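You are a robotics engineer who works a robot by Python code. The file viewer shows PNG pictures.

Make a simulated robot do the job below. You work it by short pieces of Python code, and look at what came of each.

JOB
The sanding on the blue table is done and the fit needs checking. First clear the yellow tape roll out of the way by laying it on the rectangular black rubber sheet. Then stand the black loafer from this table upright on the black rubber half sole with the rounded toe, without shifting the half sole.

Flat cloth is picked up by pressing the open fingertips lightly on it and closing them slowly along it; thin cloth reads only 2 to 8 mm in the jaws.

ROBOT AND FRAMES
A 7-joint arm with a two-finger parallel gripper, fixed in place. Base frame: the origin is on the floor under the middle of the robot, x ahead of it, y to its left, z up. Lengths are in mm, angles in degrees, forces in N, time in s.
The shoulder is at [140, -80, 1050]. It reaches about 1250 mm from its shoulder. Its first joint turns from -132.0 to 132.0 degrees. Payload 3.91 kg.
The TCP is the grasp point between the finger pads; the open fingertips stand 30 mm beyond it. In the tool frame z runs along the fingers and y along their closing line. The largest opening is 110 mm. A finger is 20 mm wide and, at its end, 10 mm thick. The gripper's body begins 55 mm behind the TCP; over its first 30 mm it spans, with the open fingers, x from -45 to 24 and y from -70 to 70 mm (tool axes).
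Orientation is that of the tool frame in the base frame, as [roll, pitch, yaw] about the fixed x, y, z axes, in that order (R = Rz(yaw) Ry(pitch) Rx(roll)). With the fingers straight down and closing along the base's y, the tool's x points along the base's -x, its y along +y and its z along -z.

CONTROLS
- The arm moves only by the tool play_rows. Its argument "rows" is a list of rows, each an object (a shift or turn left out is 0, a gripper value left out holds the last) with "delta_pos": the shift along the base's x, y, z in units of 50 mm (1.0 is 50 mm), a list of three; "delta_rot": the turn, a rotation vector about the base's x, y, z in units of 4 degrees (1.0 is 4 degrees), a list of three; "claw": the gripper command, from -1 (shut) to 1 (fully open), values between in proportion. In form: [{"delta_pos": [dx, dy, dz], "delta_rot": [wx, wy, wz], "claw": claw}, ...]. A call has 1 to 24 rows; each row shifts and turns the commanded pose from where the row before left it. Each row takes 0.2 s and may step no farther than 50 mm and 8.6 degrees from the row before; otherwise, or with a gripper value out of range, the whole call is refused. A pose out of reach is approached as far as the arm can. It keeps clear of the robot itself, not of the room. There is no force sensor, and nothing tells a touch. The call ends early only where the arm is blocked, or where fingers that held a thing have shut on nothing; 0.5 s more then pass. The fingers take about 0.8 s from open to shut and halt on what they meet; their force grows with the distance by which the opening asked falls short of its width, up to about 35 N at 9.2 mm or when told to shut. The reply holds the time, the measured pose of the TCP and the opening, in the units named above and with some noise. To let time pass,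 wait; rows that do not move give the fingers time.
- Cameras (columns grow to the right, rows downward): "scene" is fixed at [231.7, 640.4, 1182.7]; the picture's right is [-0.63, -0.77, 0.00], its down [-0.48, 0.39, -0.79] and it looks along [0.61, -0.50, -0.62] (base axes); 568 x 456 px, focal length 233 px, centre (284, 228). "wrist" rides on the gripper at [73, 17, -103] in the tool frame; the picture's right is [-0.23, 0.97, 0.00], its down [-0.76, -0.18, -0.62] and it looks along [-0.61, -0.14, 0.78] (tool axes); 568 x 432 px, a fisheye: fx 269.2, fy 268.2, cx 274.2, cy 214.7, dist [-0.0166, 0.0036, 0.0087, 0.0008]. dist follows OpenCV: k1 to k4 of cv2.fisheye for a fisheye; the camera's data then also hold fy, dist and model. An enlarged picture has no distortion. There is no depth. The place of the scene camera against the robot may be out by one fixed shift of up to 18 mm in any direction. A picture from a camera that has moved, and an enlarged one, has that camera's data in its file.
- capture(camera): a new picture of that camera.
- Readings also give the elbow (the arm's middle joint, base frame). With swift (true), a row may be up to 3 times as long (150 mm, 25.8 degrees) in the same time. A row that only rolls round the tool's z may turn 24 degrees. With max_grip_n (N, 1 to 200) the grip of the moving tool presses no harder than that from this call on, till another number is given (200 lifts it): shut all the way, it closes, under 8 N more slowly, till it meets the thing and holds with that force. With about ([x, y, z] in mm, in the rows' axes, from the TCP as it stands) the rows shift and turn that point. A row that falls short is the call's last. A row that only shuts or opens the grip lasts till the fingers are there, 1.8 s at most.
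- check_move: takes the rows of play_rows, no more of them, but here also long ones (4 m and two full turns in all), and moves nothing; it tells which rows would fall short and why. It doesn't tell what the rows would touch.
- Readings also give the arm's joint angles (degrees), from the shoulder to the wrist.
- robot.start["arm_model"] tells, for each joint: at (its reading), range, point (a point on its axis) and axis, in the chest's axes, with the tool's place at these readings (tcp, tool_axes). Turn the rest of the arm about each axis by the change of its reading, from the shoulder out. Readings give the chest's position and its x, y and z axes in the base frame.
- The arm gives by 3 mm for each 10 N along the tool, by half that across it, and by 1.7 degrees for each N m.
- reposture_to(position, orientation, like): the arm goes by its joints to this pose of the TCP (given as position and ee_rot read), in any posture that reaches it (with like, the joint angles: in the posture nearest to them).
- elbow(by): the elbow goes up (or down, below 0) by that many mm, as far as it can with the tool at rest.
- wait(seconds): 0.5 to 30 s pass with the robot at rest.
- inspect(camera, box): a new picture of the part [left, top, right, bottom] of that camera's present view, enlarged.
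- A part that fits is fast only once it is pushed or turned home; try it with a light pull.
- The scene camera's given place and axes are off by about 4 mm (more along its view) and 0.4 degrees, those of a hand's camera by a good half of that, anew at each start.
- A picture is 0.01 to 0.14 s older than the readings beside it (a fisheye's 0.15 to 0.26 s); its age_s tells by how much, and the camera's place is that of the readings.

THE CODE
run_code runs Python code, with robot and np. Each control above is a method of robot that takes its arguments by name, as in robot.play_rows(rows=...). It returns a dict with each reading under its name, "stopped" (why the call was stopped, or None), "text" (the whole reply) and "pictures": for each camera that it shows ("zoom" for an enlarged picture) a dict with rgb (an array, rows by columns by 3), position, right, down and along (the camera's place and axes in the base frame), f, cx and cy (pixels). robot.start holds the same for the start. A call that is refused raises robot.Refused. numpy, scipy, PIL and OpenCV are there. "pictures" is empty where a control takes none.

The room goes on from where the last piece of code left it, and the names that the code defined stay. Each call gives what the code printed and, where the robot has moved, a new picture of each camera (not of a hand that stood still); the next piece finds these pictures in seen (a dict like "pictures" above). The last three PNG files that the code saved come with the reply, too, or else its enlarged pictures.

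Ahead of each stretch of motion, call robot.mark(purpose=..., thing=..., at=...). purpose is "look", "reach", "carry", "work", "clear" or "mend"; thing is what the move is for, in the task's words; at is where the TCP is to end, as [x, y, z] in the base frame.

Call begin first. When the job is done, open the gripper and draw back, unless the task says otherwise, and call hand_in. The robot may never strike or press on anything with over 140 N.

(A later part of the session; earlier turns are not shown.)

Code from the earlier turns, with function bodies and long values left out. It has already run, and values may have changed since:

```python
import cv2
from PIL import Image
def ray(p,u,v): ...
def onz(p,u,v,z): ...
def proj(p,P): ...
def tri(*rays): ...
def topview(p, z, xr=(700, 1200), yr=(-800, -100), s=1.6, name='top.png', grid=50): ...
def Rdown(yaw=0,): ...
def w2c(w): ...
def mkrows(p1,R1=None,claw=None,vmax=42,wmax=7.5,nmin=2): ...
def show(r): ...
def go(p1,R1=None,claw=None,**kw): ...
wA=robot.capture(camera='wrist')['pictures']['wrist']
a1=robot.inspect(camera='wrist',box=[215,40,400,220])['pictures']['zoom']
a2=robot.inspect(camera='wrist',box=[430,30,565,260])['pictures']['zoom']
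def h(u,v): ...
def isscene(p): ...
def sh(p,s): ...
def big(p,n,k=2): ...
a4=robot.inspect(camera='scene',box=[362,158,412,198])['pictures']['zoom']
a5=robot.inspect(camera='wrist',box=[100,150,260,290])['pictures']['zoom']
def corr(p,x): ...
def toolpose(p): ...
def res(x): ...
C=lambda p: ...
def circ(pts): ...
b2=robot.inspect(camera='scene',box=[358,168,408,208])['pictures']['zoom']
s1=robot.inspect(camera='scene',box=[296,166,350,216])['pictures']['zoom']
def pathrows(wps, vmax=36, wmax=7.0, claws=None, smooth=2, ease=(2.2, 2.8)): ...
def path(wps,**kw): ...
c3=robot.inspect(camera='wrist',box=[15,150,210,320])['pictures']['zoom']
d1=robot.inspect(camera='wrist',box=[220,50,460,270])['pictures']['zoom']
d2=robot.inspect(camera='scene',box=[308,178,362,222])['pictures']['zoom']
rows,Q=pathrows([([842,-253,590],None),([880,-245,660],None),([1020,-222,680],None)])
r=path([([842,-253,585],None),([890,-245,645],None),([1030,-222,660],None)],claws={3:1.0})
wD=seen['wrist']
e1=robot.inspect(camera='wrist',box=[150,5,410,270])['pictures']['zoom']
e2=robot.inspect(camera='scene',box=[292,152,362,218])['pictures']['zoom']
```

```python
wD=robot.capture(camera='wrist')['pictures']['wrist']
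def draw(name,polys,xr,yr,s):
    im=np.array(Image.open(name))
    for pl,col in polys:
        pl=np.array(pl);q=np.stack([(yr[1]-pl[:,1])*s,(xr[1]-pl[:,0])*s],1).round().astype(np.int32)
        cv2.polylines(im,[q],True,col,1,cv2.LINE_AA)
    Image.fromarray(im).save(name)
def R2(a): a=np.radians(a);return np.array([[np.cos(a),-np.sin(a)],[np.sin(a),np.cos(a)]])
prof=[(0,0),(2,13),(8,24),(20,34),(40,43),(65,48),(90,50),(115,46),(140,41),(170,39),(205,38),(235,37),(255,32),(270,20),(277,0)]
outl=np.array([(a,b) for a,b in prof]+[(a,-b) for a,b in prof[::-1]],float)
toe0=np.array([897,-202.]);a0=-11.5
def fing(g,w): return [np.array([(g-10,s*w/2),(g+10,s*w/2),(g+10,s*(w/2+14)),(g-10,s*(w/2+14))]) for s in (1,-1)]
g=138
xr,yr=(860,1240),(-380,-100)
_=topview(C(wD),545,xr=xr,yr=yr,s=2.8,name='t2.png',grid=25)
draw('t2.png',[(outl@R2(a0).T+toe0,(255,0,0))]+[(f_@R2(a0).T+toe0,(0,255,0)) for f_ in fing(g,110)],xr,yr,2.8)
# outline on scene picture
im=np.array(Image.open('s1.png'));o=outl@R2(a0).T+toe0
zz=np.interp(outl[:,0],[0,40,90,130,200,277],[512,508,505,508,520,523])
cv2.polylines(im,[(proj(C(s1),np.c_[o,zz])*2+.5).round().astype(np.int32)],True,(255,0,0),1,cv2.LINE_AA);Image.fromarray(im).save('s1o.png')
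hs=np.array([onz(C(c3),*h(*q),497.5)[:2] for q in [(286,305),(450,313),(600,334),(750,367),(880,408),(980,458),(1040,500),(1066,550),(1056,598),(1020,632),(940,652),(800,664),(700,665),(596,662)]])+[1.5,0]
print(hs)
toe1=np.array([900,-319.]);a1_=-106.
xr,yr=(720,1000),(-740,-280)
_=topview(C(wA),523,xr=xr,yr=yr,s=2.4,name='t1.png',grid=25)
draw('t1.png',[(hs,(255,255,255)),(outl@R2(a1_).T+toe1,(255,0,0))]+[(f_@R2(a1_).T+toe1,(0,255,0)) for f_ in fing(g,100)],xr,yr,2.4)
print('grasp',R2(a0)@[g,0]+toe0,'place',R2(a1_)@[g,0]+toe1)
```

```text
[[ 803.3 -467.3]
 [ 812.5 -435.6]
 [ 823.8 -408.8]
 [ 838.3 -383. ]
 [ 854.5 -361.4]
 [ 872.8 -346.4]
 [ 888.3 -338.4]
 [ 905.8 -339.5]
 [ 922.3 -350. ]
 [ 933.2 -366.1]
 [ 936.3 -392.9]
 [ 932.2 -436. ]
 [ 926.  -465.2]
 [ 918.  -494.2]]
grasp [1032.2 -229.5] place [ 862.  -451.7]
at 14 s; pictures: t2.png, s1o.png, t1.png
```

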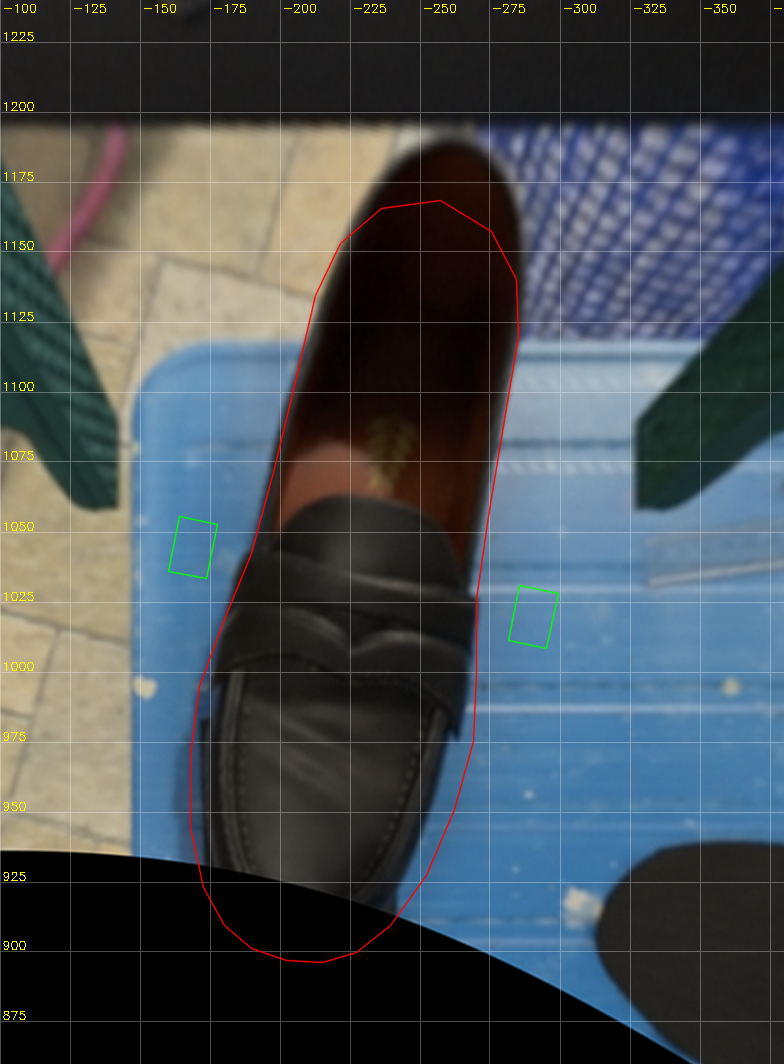

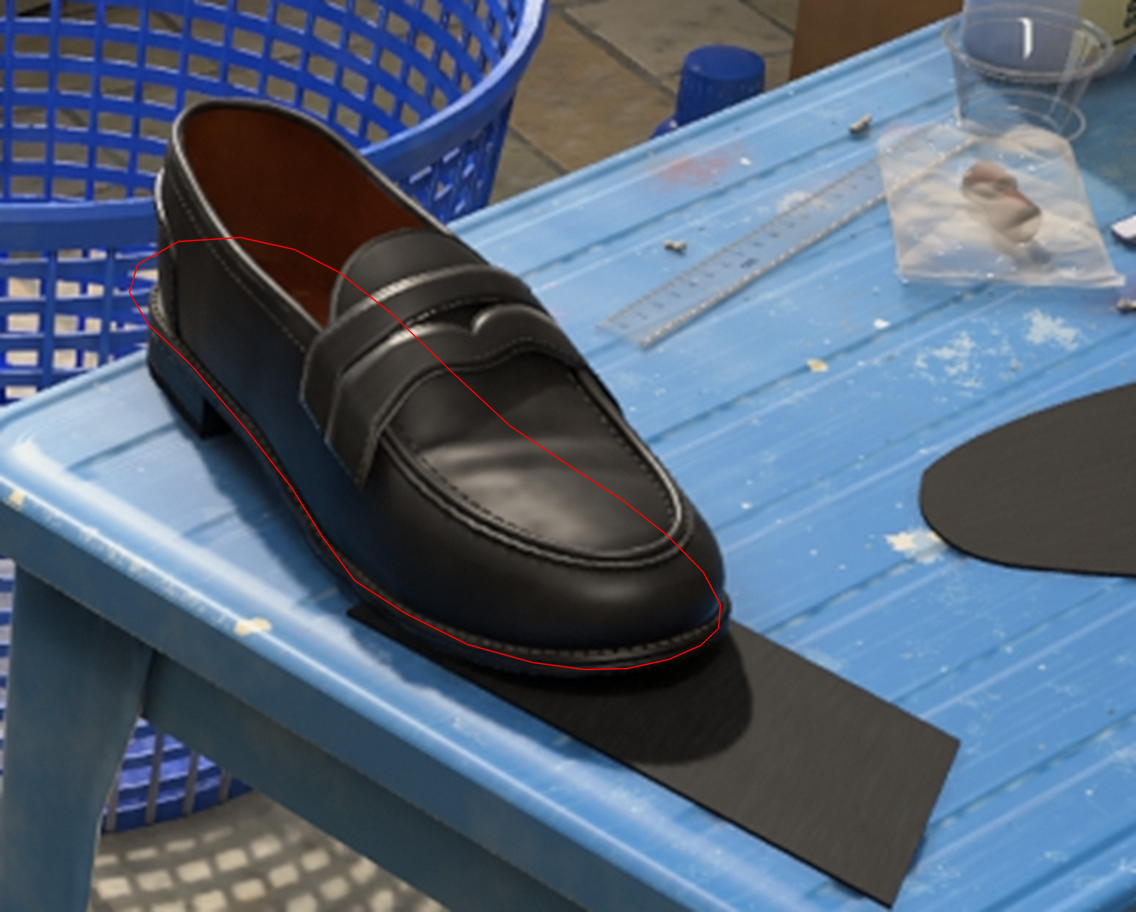

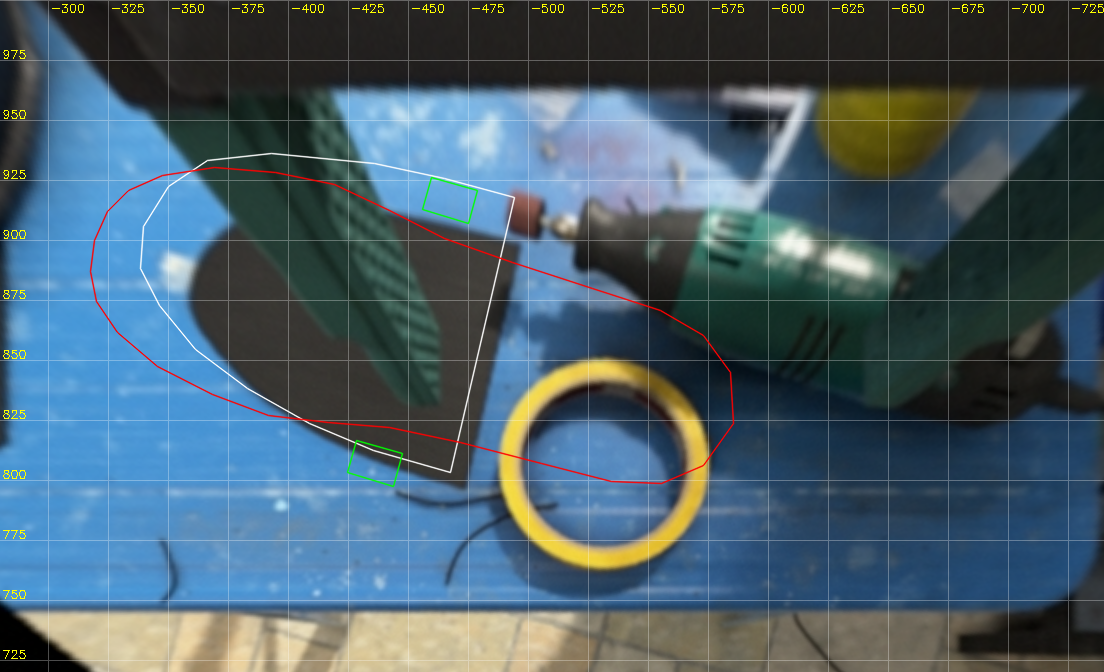

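```python
wps=[([1034,-227,620],Rdown(-11)),([1034.5,-227.5,546],Rdown(-11.5))]
rows,Q=pathrows(wps,vmax=26,wmax=5);t=robot.check_move(rows=rows)['text'];print(t)
if 'every row is in reach' in t:
    robot.mark(purpose='reach',thing='black loafer',at=[1034.5,-227.5,546])
    r=path(wps,vmax=26,wmax=5)
    f1=robot.inspect(camera='wrist',box=[120,5,440,280])['pictures']['zoom'];big(f1,'f1')
    f2=robot.inspect(camera='scene',box=[292,160,352,218])['pictures']['zoom'];big(f2,'f2')
```

```text
every row is in reach
{'t': 15.9, 'position': [1034.2, -226.5, 545.5], 'ee_rot': [-179.9, 0.2, 168.5], 'width': 109.8, 'joint angles': [8.1, 80.5, -2.3, 57.9, 3.3, 41.5, 0.5], 'stopped': None}
at 16 s; pictures: scene, wrist, f1.png, f2.png
```

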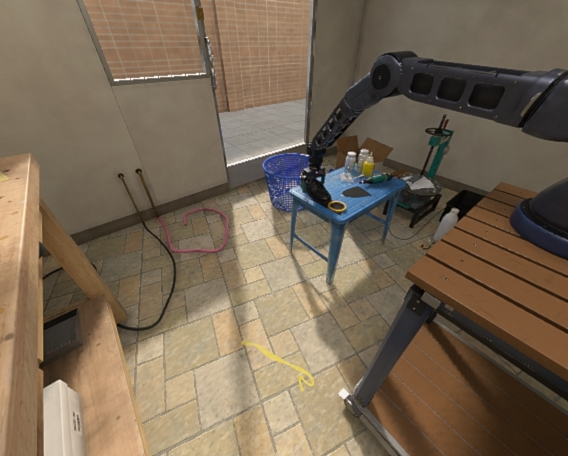

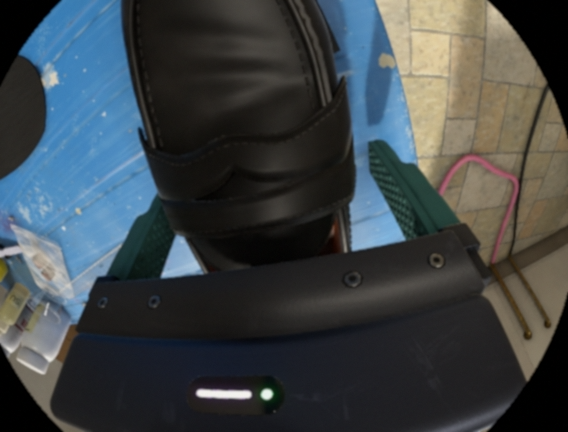

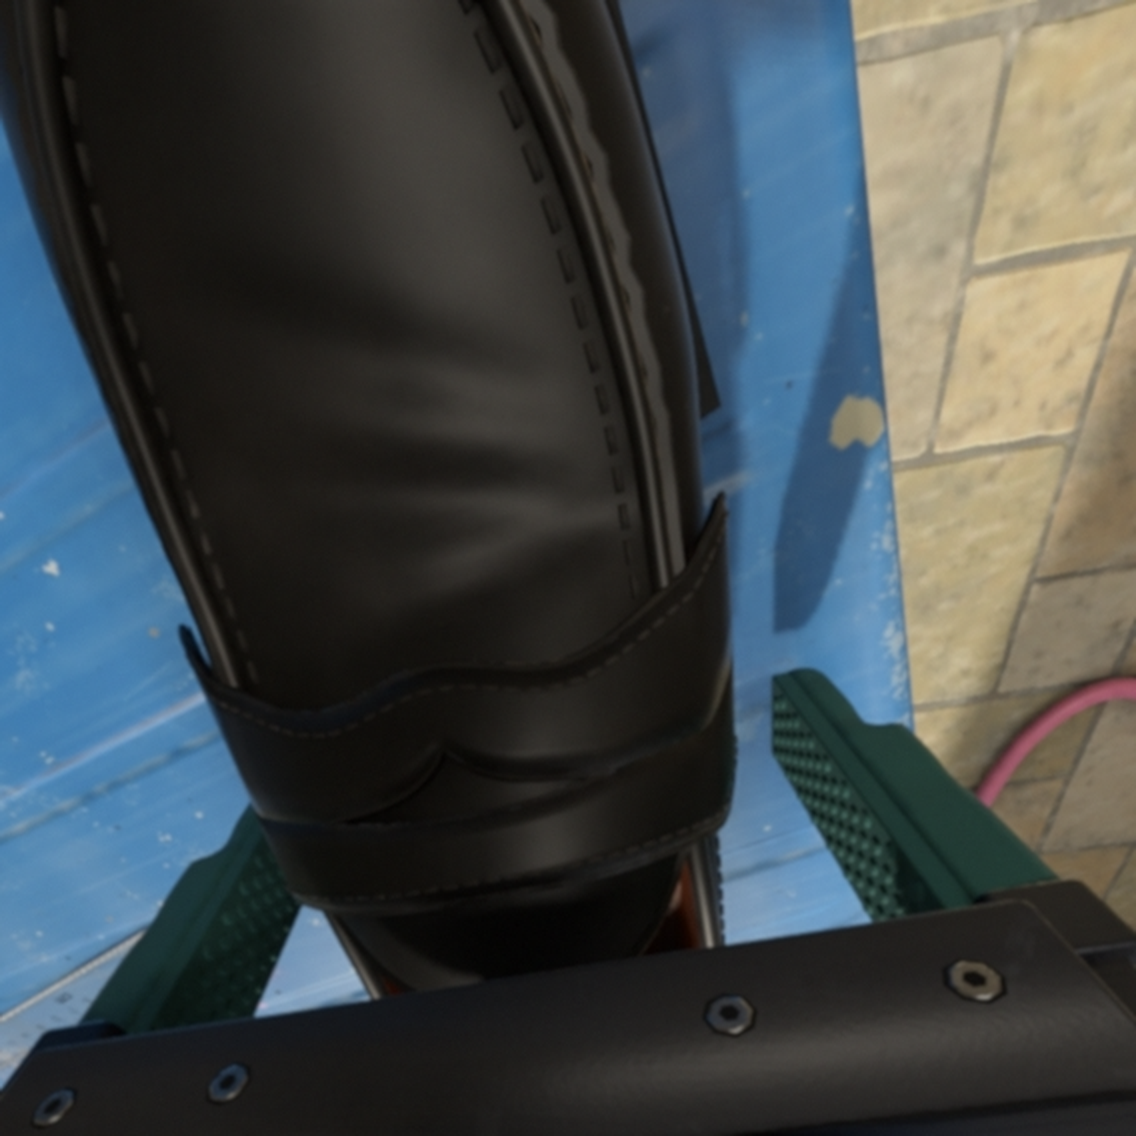

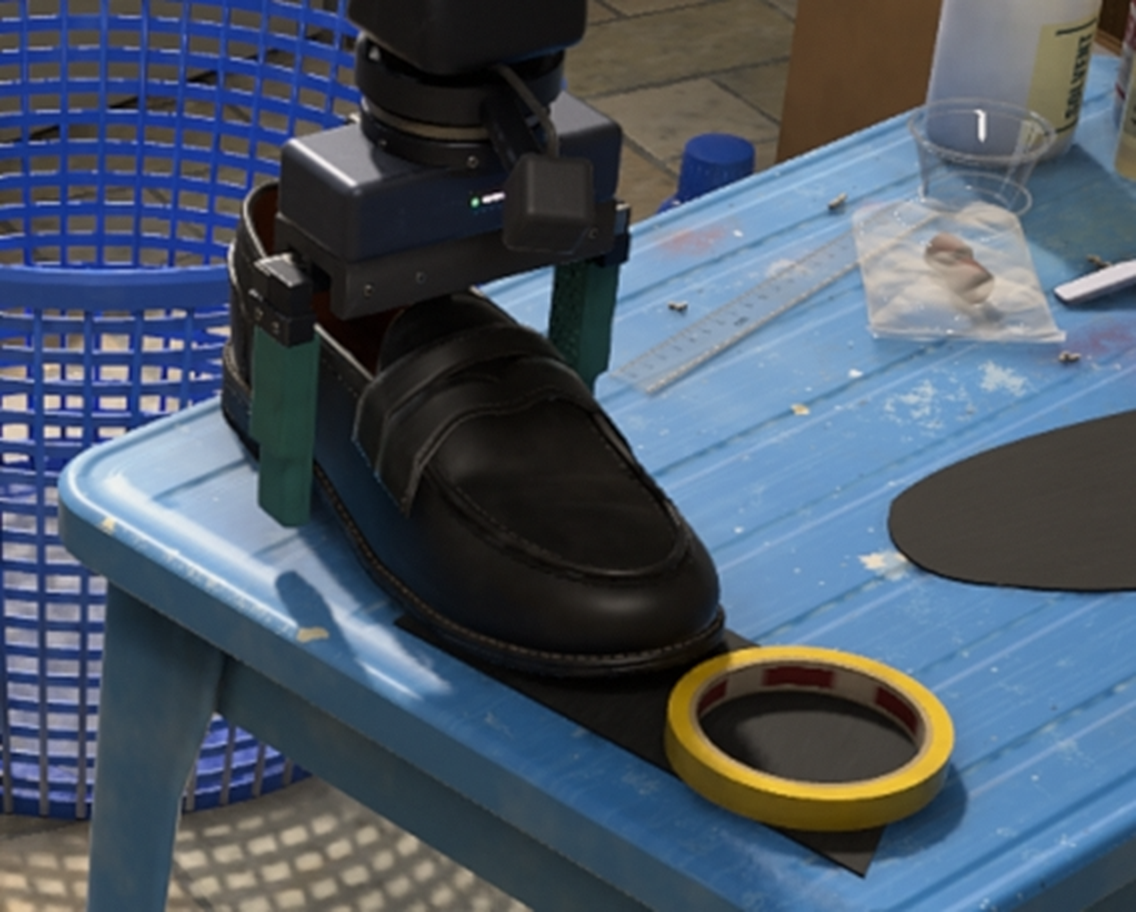

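```python
robot.mark(purpose='reach',thing='black loafer',at=[1034.5,-227.5,546])
r=robot.play_rows(rows=[{'claw':-1}],max_grip_n=35);show(r)
wG=robot.capture(camera='wrist')['pictures']['wrist']
g1=robot.inspect(camera='wrist',box=[120,5,440,280])['pictures']['zoom'];big(g1,'g1')
g2=robot.inspect(camera='scene',box=[292,160,352,218])['pictures']['zoom'];big(g2,'g2')
wps=[([1034.5,-227.5,595],Rdown(-11.5)),([1010,-258,628],Rdown(-25)),([872,-433,628],Rdown(-106)),([860,-448.6,610],Rdown(-111))]
rows,Q=pathrows(wps,vmax=26,wmax=7.5);print(len(rows),robot.check_move(rows=rows)['text']);print(Q)
```

```text
{'t': 17.2, 'position': [1033.9, -228.9, 550.0], 'ee_rot': [179.3, 0.2, 168.6], 'width': 80.3, 'joint angles': [8.6, 80.3, -1.8, 57.9, 3.5, 41.6, -0.1], 'stopped': None}
18 every row is in reach
[[1034.5 -227.5  546.     0.     0.     0. ]
 [1034.5 -227.5  554.     0.     0.     0. ]
 [1034.5 -227.5  573.5    0.     0.     0. ]
 [1030.1 -233.   597.5    0.     0.    -2.4]
 [1019.2 -246.6  615.6    0.     0.    -8.4]
 [1006.5 -262.5  621.6    0.     0.   -15.7]
 [ 994.  -278.4  624.2    0.     0.   -23. ]
 [ 981.5 -294.2  626.3    0.     0.   -30.3]
 [ 969.  -309.9  627.2    0.     0.   -37.6]
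 [ 956.6 -325.7  628.     0.     0.   -44.8]
 [ 944.2 -341.4  628.     0.     0.   -52.1]
 [ 931.8 -357.2  628.     0.     0.   -59.4]
 [ 919.3 -373.   627.8    0.     0.   -66.7]
 [ 906.8 -388.8  627.3    0.     0.   -74. ]
 [ 894.3 -404.8  626.5    0.     0.   -81.3]
 [ 881.6 -420.9  625.    -0.     0.   -88.5]
 [ 869.3 -436.5  621.1   -0.     0.   -95.3]
 [ 862.4 -445.4  613.7   -0.     0.   -98.5]
 [ 860.  -448.6  610.    -0.     0.   -99.5]]
at 17 s; pictures: scene, wrist, g1.png, g2.png
```

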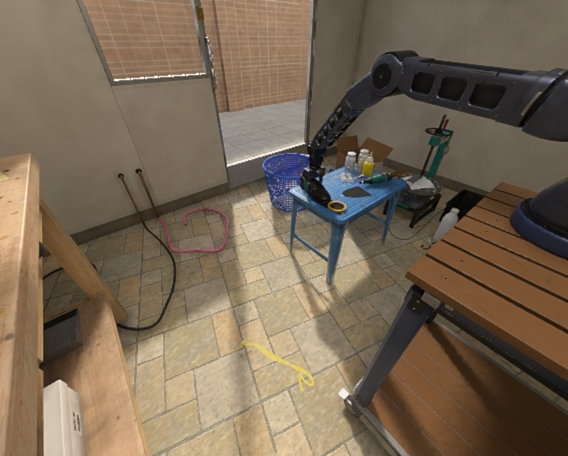

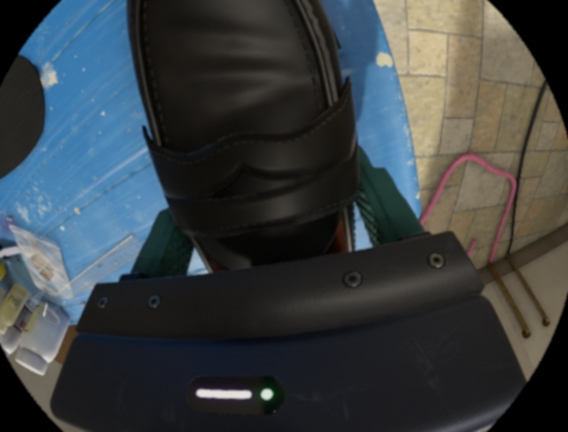

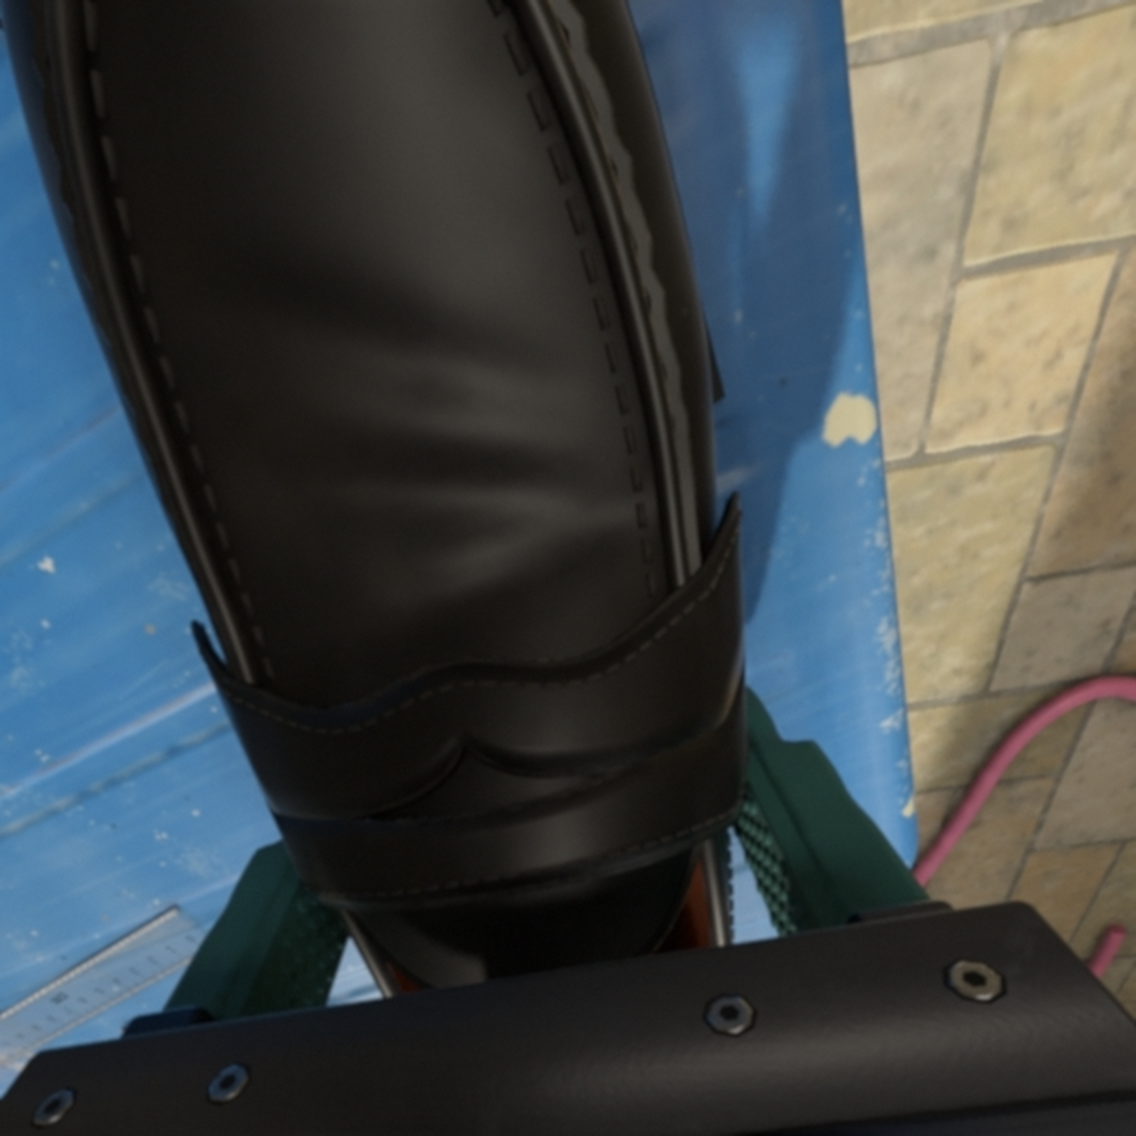

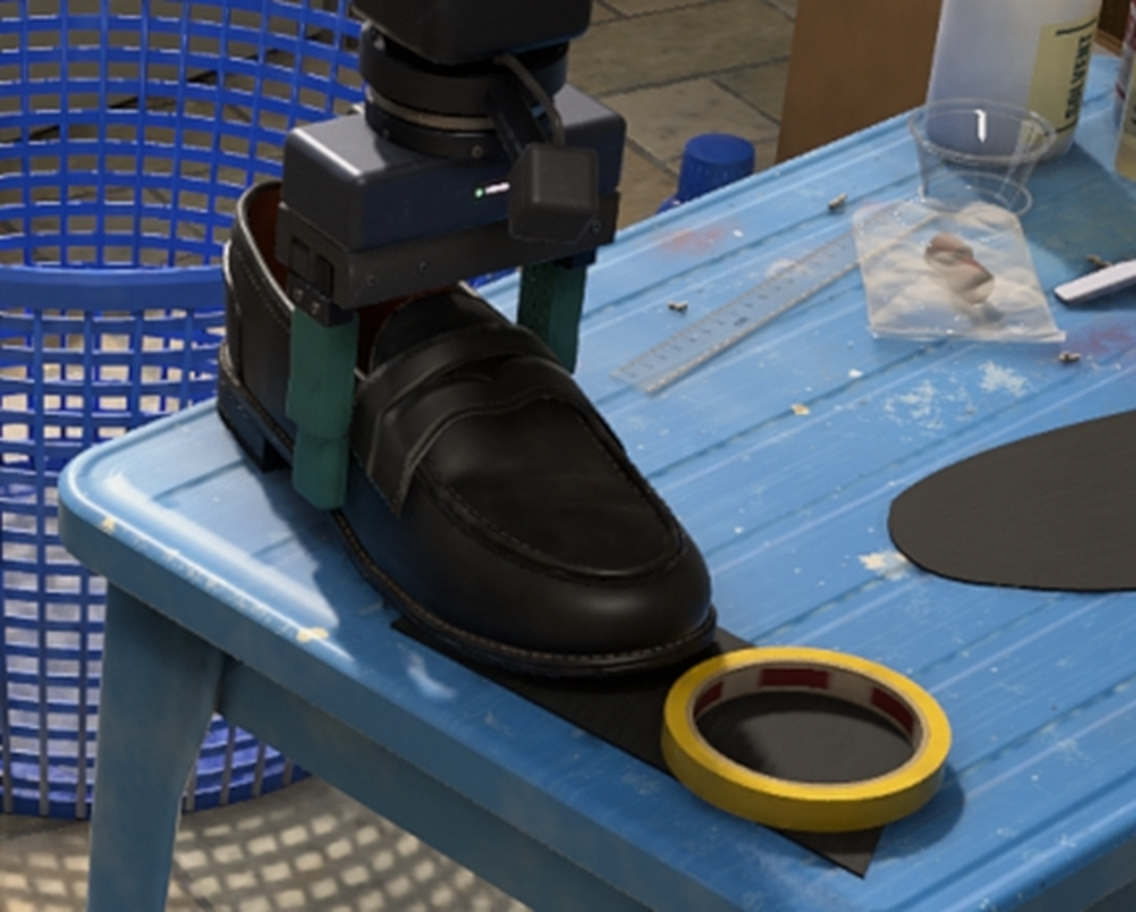

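```python
robot.mark(purpose='carry',thing='black loafer',at=[860,-449,547])
r=path([([1034.5,-227.5,590],Rdown(-11.5)),([1026,-238,612],Rdown(-16))],vmax=20)
h1=robot.inspect(camera='wrist',box=[120,5,440,280])['pictures']['zoom'];big(h1,'h1')
h2=robot.inspect(camera='scene',box=[292,155,352,215])['pictures']['zoom'];big(h2,'h2')
```

```text
{'t': 18.9, 'position': [1025.3, -236.2, 611.9], 'ee_rot': [-179.9, 0.0, 164.3], 'width': 80.3, 'joint angles': [8.5, 73.8, -3.0, 64.1, 4.4, 42.2, 3.2], 'stopped': None}
at 19 s; pictures: scene, wrist, h1.png, h2.png
```

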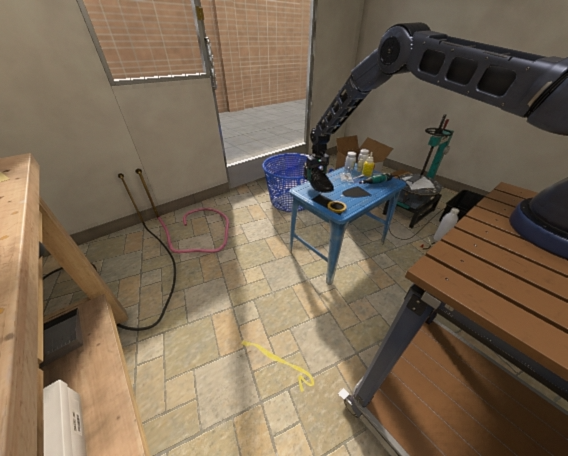

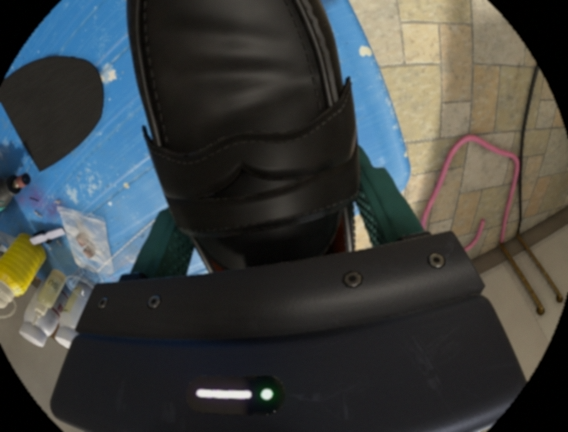

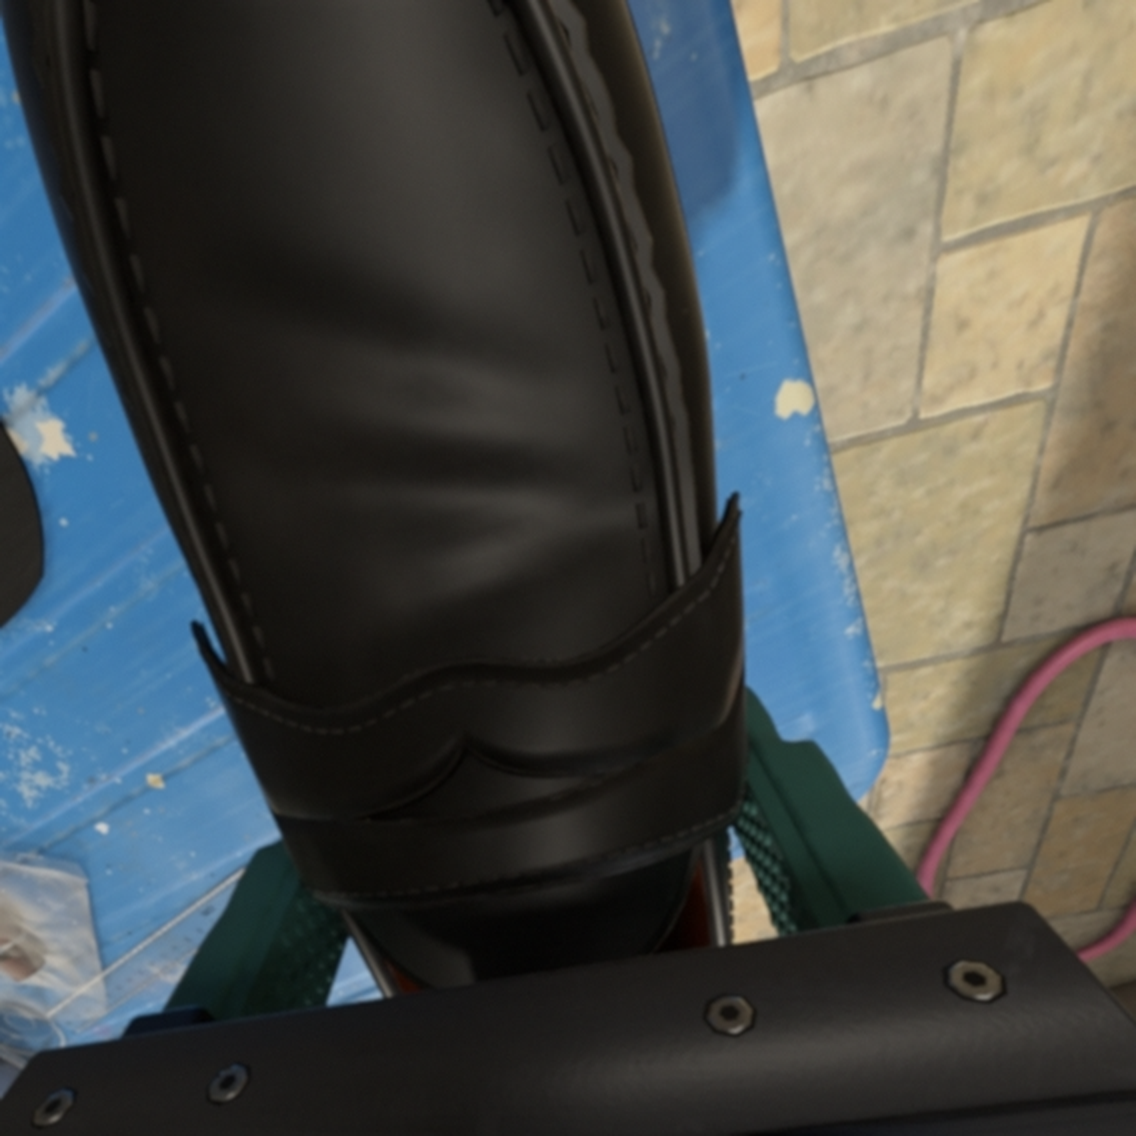

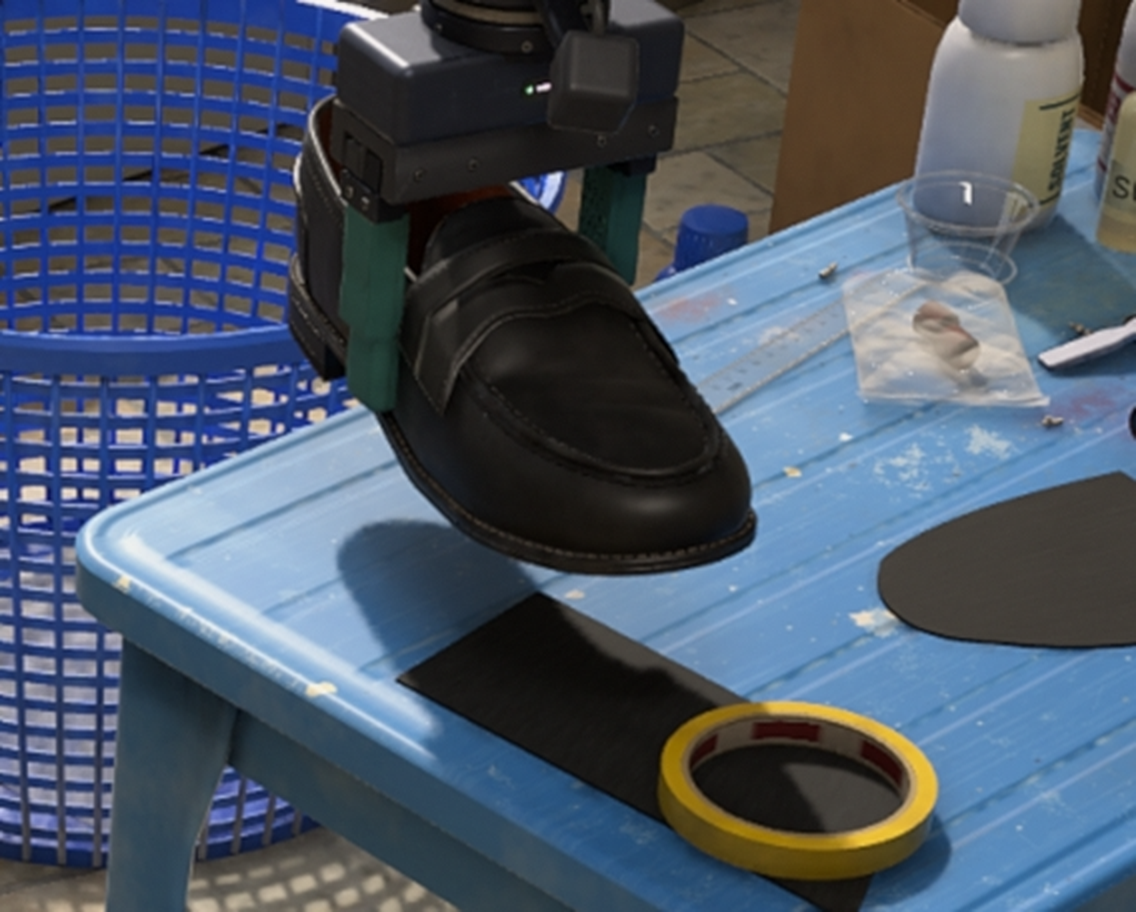

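```python
ref_s=robot.inspect(camera='scene',box=[334,158,400,211])['pictures']['zoom']
wps=[([1003,-267,625],Rdown(-29)),([872,-430,625],Rdown(-105)),([858.5,-447,612],Rdown(-111)),([858.5,-447,600],Rdown(-111))]
rows,Q=pathrows(wps,vmax=26,wmax=7.5);t=robot.check_move(rows=rows)['text'];print(len(rows),t)
if 'every row is in reach' in t:
    robot.mark(purpose='carry',thing='black loafer',at=[858.5,-447,548])
    r=path(wps,vmax=26,wmax=7.5)
    wI=robot.capture(camera='wrist')['pictures']['wrist']
    i1=robot.inspect(camera='wrist',box=[120,5,440,280])['pictures']['zoom'];big(i1,'i1')
    i2=robot.inspect(camera='scene',box=[334,158,400,211])['pictures']['zoom'];big(i2,'i2')
```

```text
16 every row is in reach
{'t': 22.5, 'position': [857.3, -447.1, 601.1], 'ee_rot': [-180.0, 0.0, 69.1], 'width': 80.2, 'joint angles': [14.6, 69.5, -19.0, 82.3, 33.3, 33.8, 60.8], 'stopped': None}
at 22 s; pictures: scene, wrist, i1.png, i2.png
```

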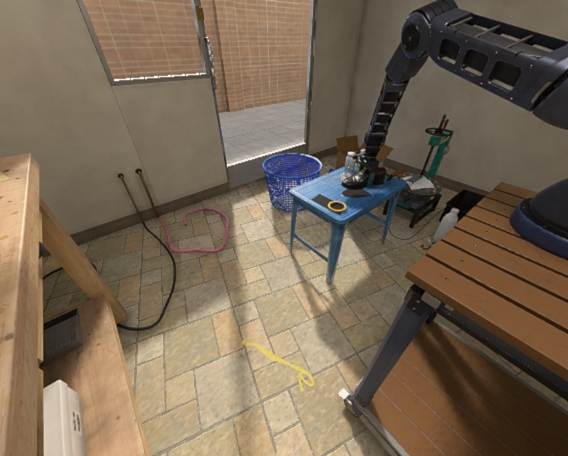

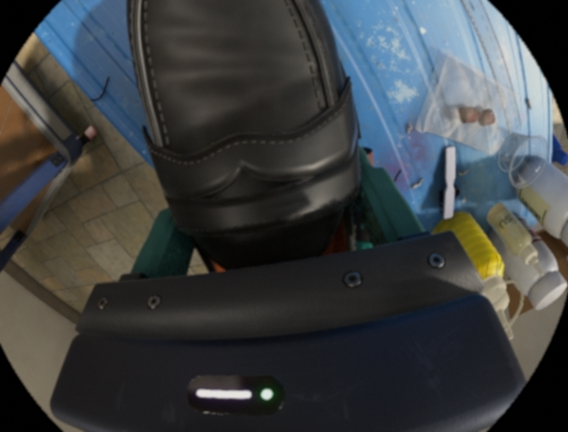

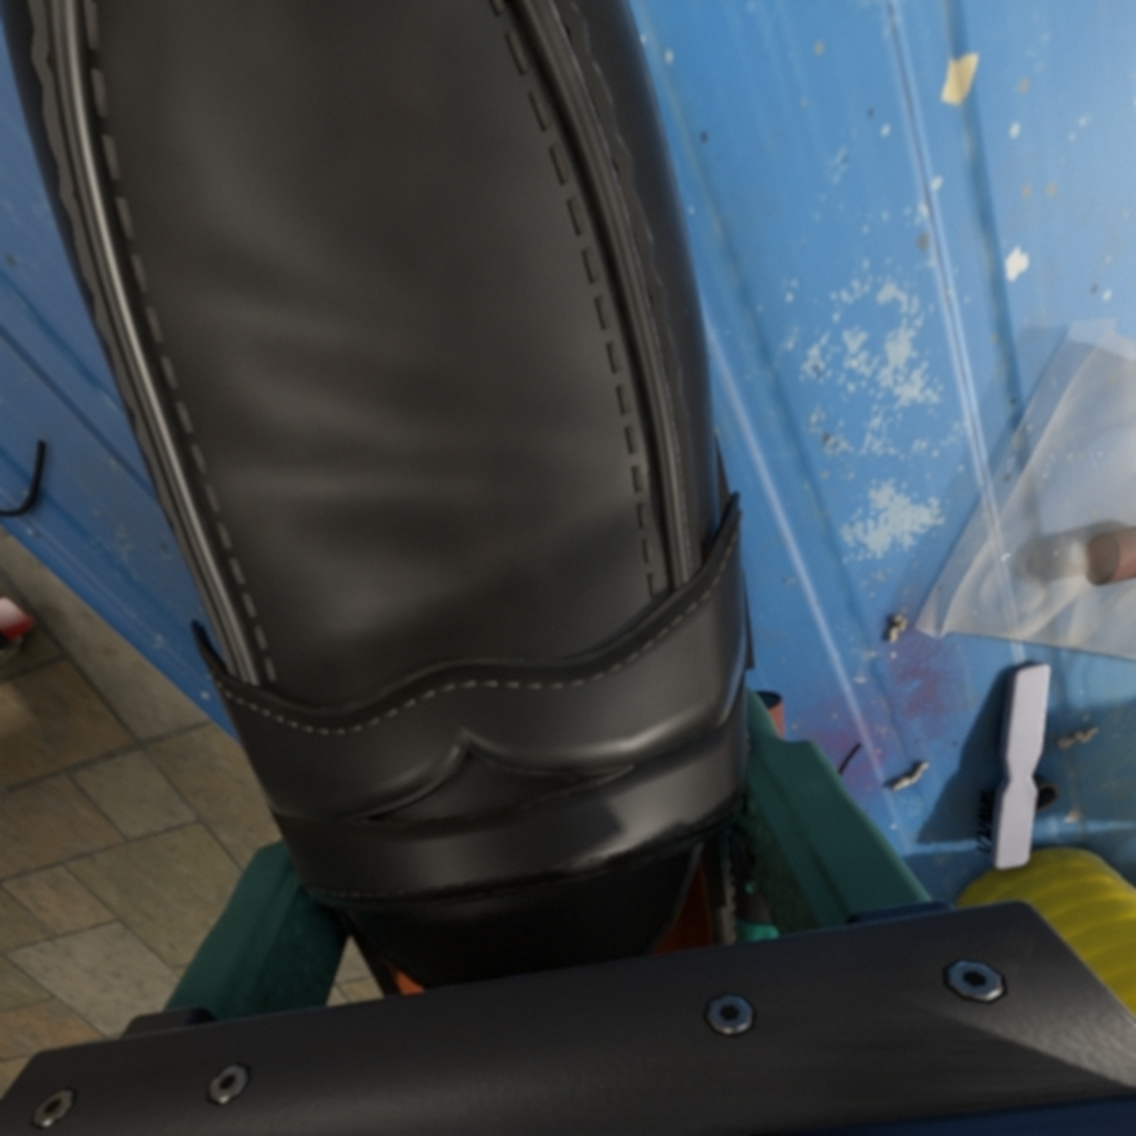

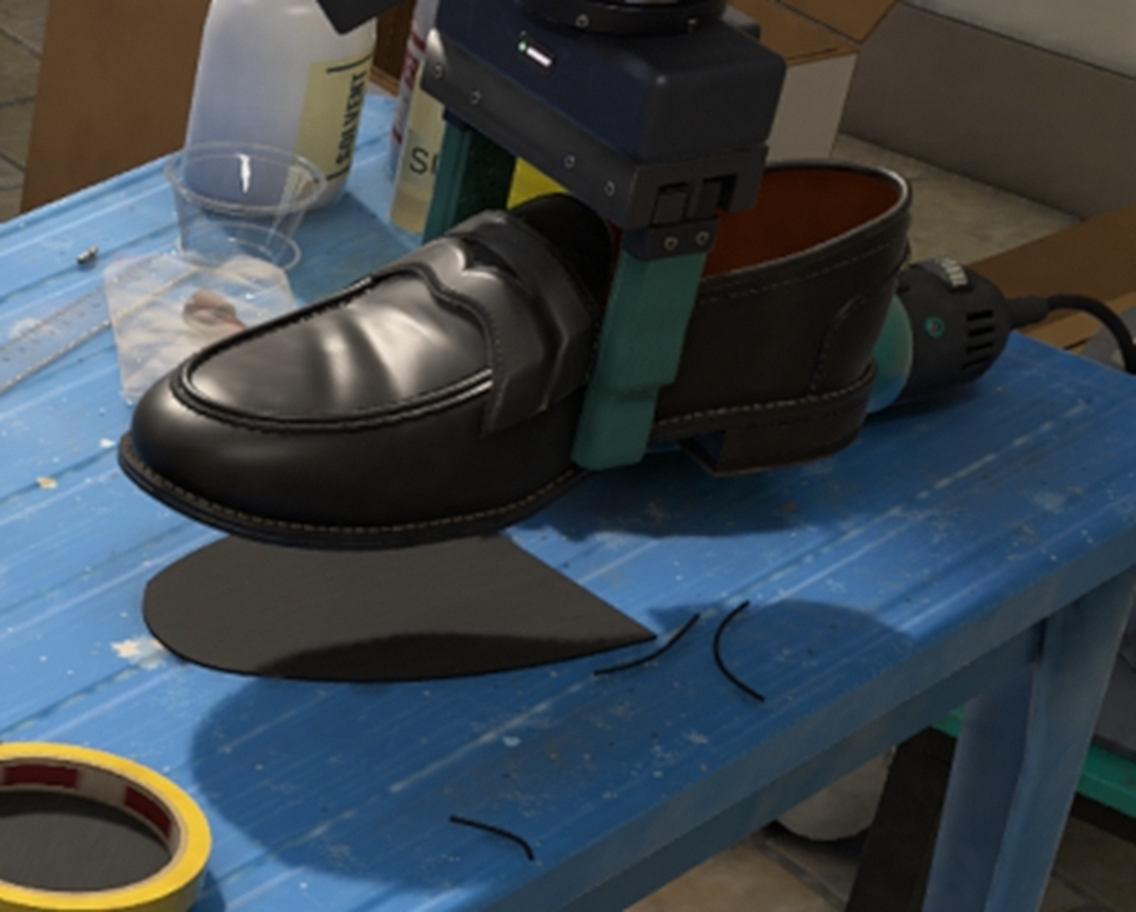

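```python
heel=np.array([onz(C(i2),*h(*q),548.5) for q in [(680,447),(716,475),(800,464),(845,449),(861,430)]]);print(heel)
toe=np.array([onz(C(i2),*h(*q),z) for q,z in [((125,440),564),((120,455),564),((160,490),563),((260,524),561),((400,530),559),((500,512),559)]]);print(toe)
print('drum',onz(C(i1),*h(768,697),522),'hs corner',onz(C(i1),*h(753,667),497.5))
a1_=-111.5;toe1=np.array([858,-447])-R2(a1_)@[140,0]
xr,yr=(720,1000),(-740,-280)
_=topview(C(wA),523,xr=xr,yr=yr,s=2.4,name='t1.png',grid=25)
draw('t1.png',[(hs,(255,255,255)),(outl@R2(a1_).T+toe1,(255,0,0)),(heel,(255,0,255)),(toe,(255,0,255))]+[(f_@R2(a1_).T+toe1,(0,255,0)) for f_ in fing(140,110)+fing(140,80)],xr,yr,2.4)
```

```text
[[ 827.4 -494.5  548.5]
 [ 808.7 -486.9  548.5]
 [ 795.5 -514.3  548.5]
 [ 791.9 -534.7  548.5]
 [ 795.9 -550.5  548.5]]
[[ 929.8 -333.8  564. ]
 [ 924.2 -324.6  564. ]
 [ 902.1 -317.8  563. ]
 [ 870.  -327.6  561. ]
 [ 841.6 -361.3  559. ]
 [ 828.5 -394.9  559. ]]
drum [ 914.1 -490.1  522. ] hs corner [ 915.7 -491.5  497.5]
at 22 s; pictures: t1.png
```

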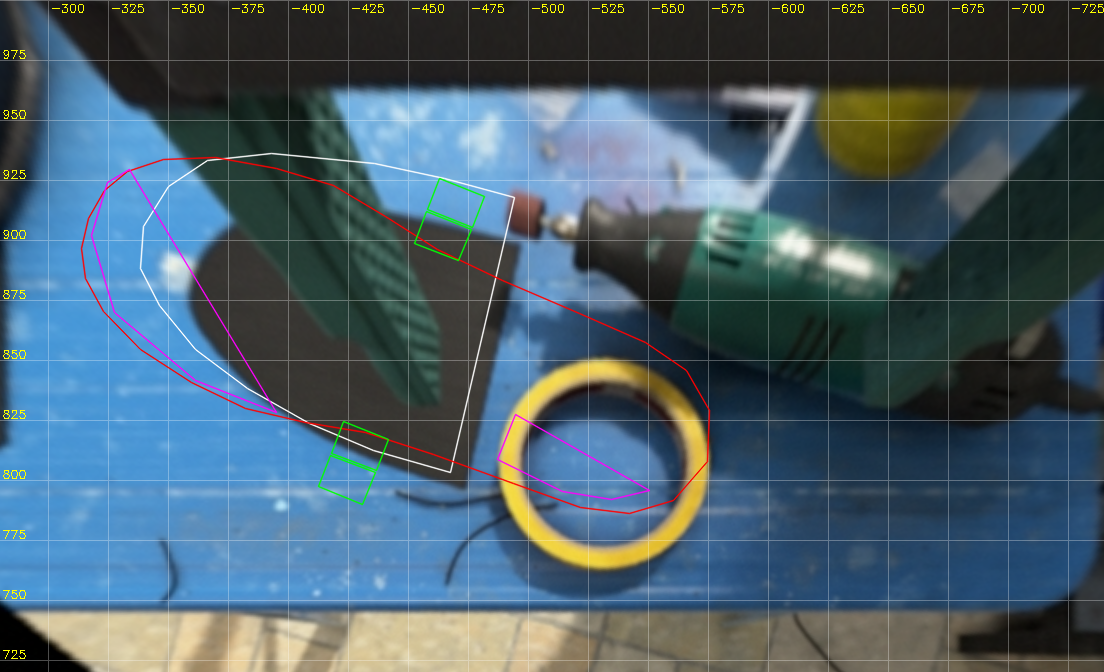

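```python
robot.mark(purpose='carry',thing='black loafer',at=[860,-447,548])
r=path([([860,-447,575],None),([860,-447,547.8],None)],vmax=12,ease=(1.5,4))
j1=robot.inspect(camera='wrist',box=[120,5,440,280])['pictures']['zoom'];big(j1,'j1')
j2=robot.inspect(camera='scene',box=[334,158,400,211])['pictures']['zoom'];big(j2,'j2')
```

```text
{'t': 24.3, 'position': [860.5, -446.2, 549.8], 'ee_rot': [179.8, 0.2, 69.1], 'width': 80.2, 'joint angles': [15.2, 74.1, -18.2, 79.0, 33.8, 32.2, 60.9], 'stopped': None}
at 24 s; pictures: scene, wrist, j1.png, j2.png
```

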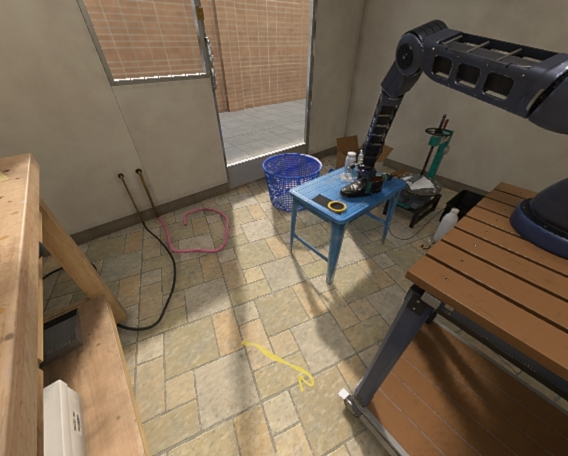

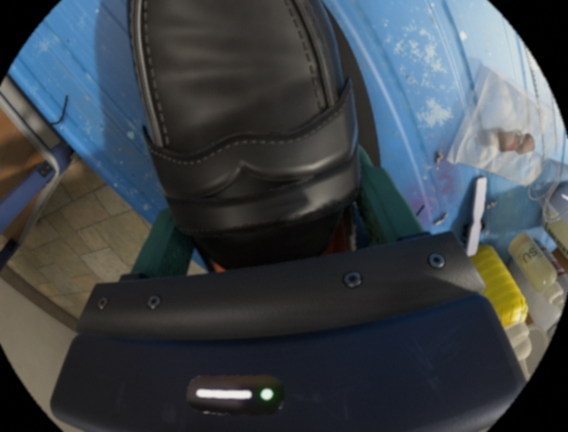

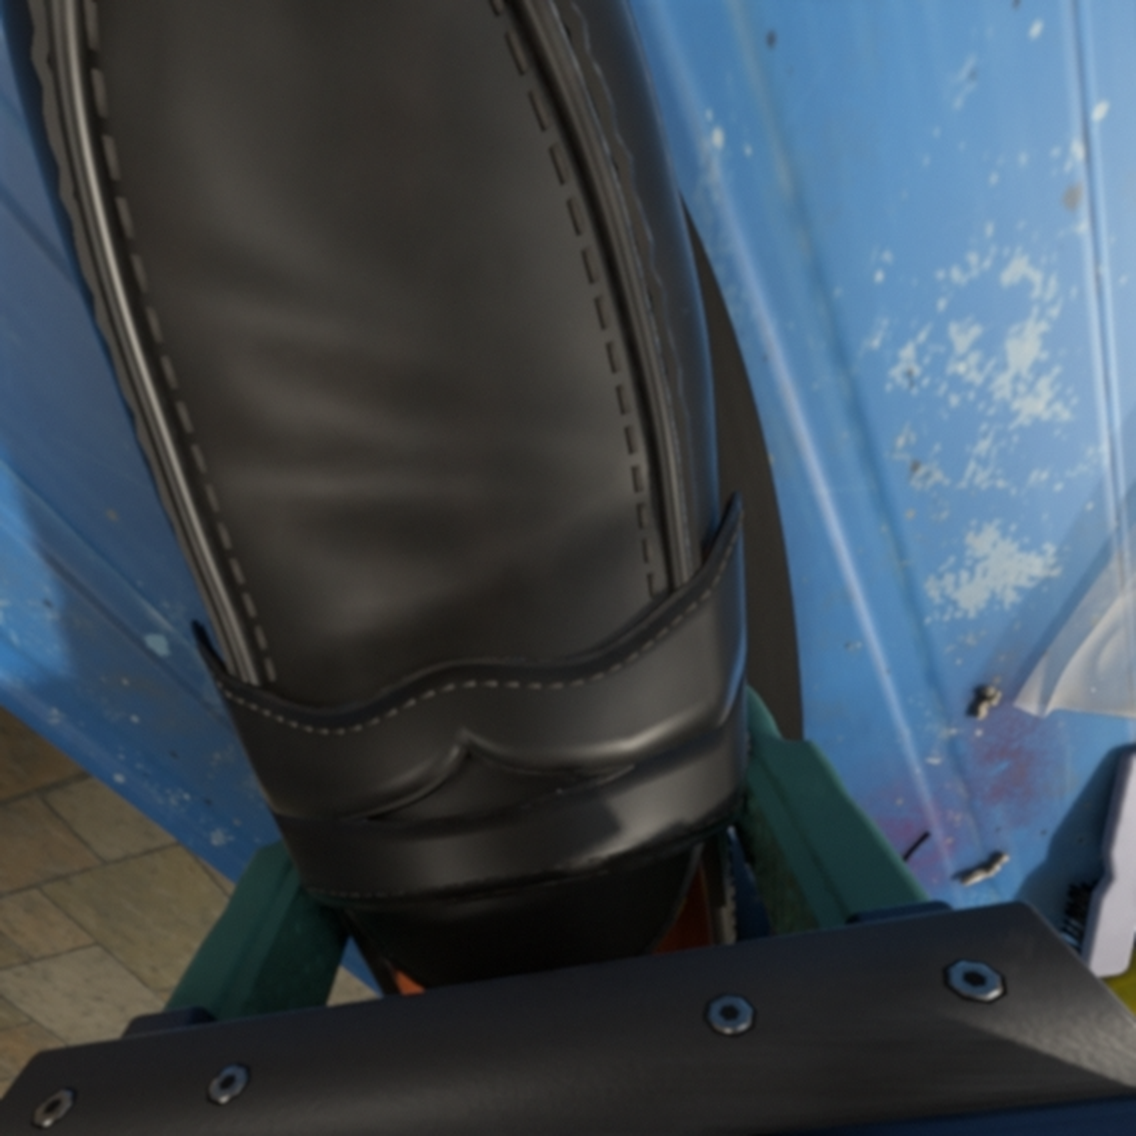

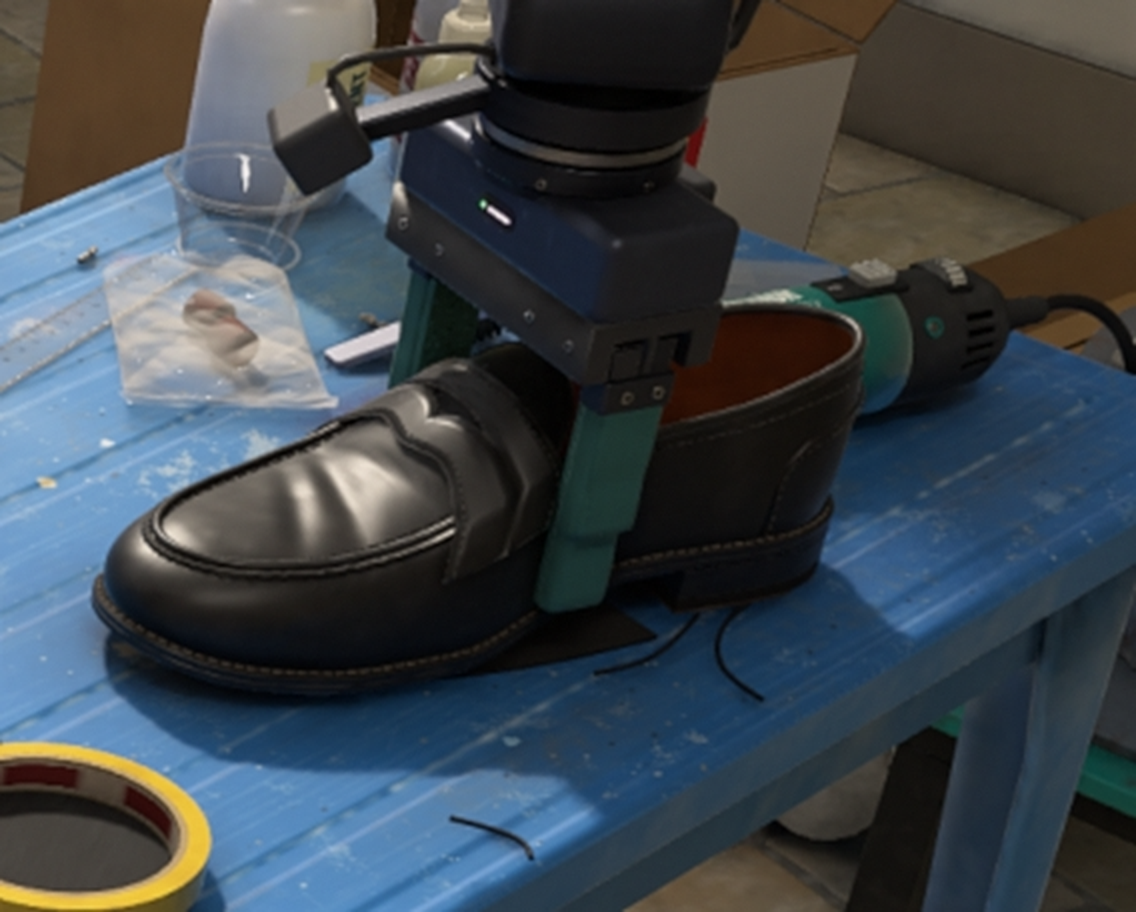

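```python
print([onz(C(j2),*h(673,611),z) for z in (496,498,500)])
robot.mark(purpose='clear',thing='black loafer',at=[860,-447,548])
r=robot.play_rows(rows=[{'claw':w2c(100)}]);show(r)
k1=robot.inspect(camera='wrist',box=[120,5,440,280])['pictures']['zoom'];big(k1,'k1')
k2=robot.inspect(camera='scene',box=[334,158,400,211])['pictures']['zoom'];big(k2,'k2')
```

```text
[array([ 811.7, -488.2,  496. ]), array([ 810. , -484.9,  498. ]), array([ 808.3, -481.6,  500. ])]
{'t': 25.0, 'position': [859.9, -447.1, 549.3], 'ee_rot': [179.8, 0.2, 69.2], 'width': 99.9, 'joint angles': [15.3, 74.2, -18.1, 78.9, 33.9, 32.1, 60.9], 'stopped': None}
at 25 s; pictures: scene, wrist, k1.png, k2.png
```

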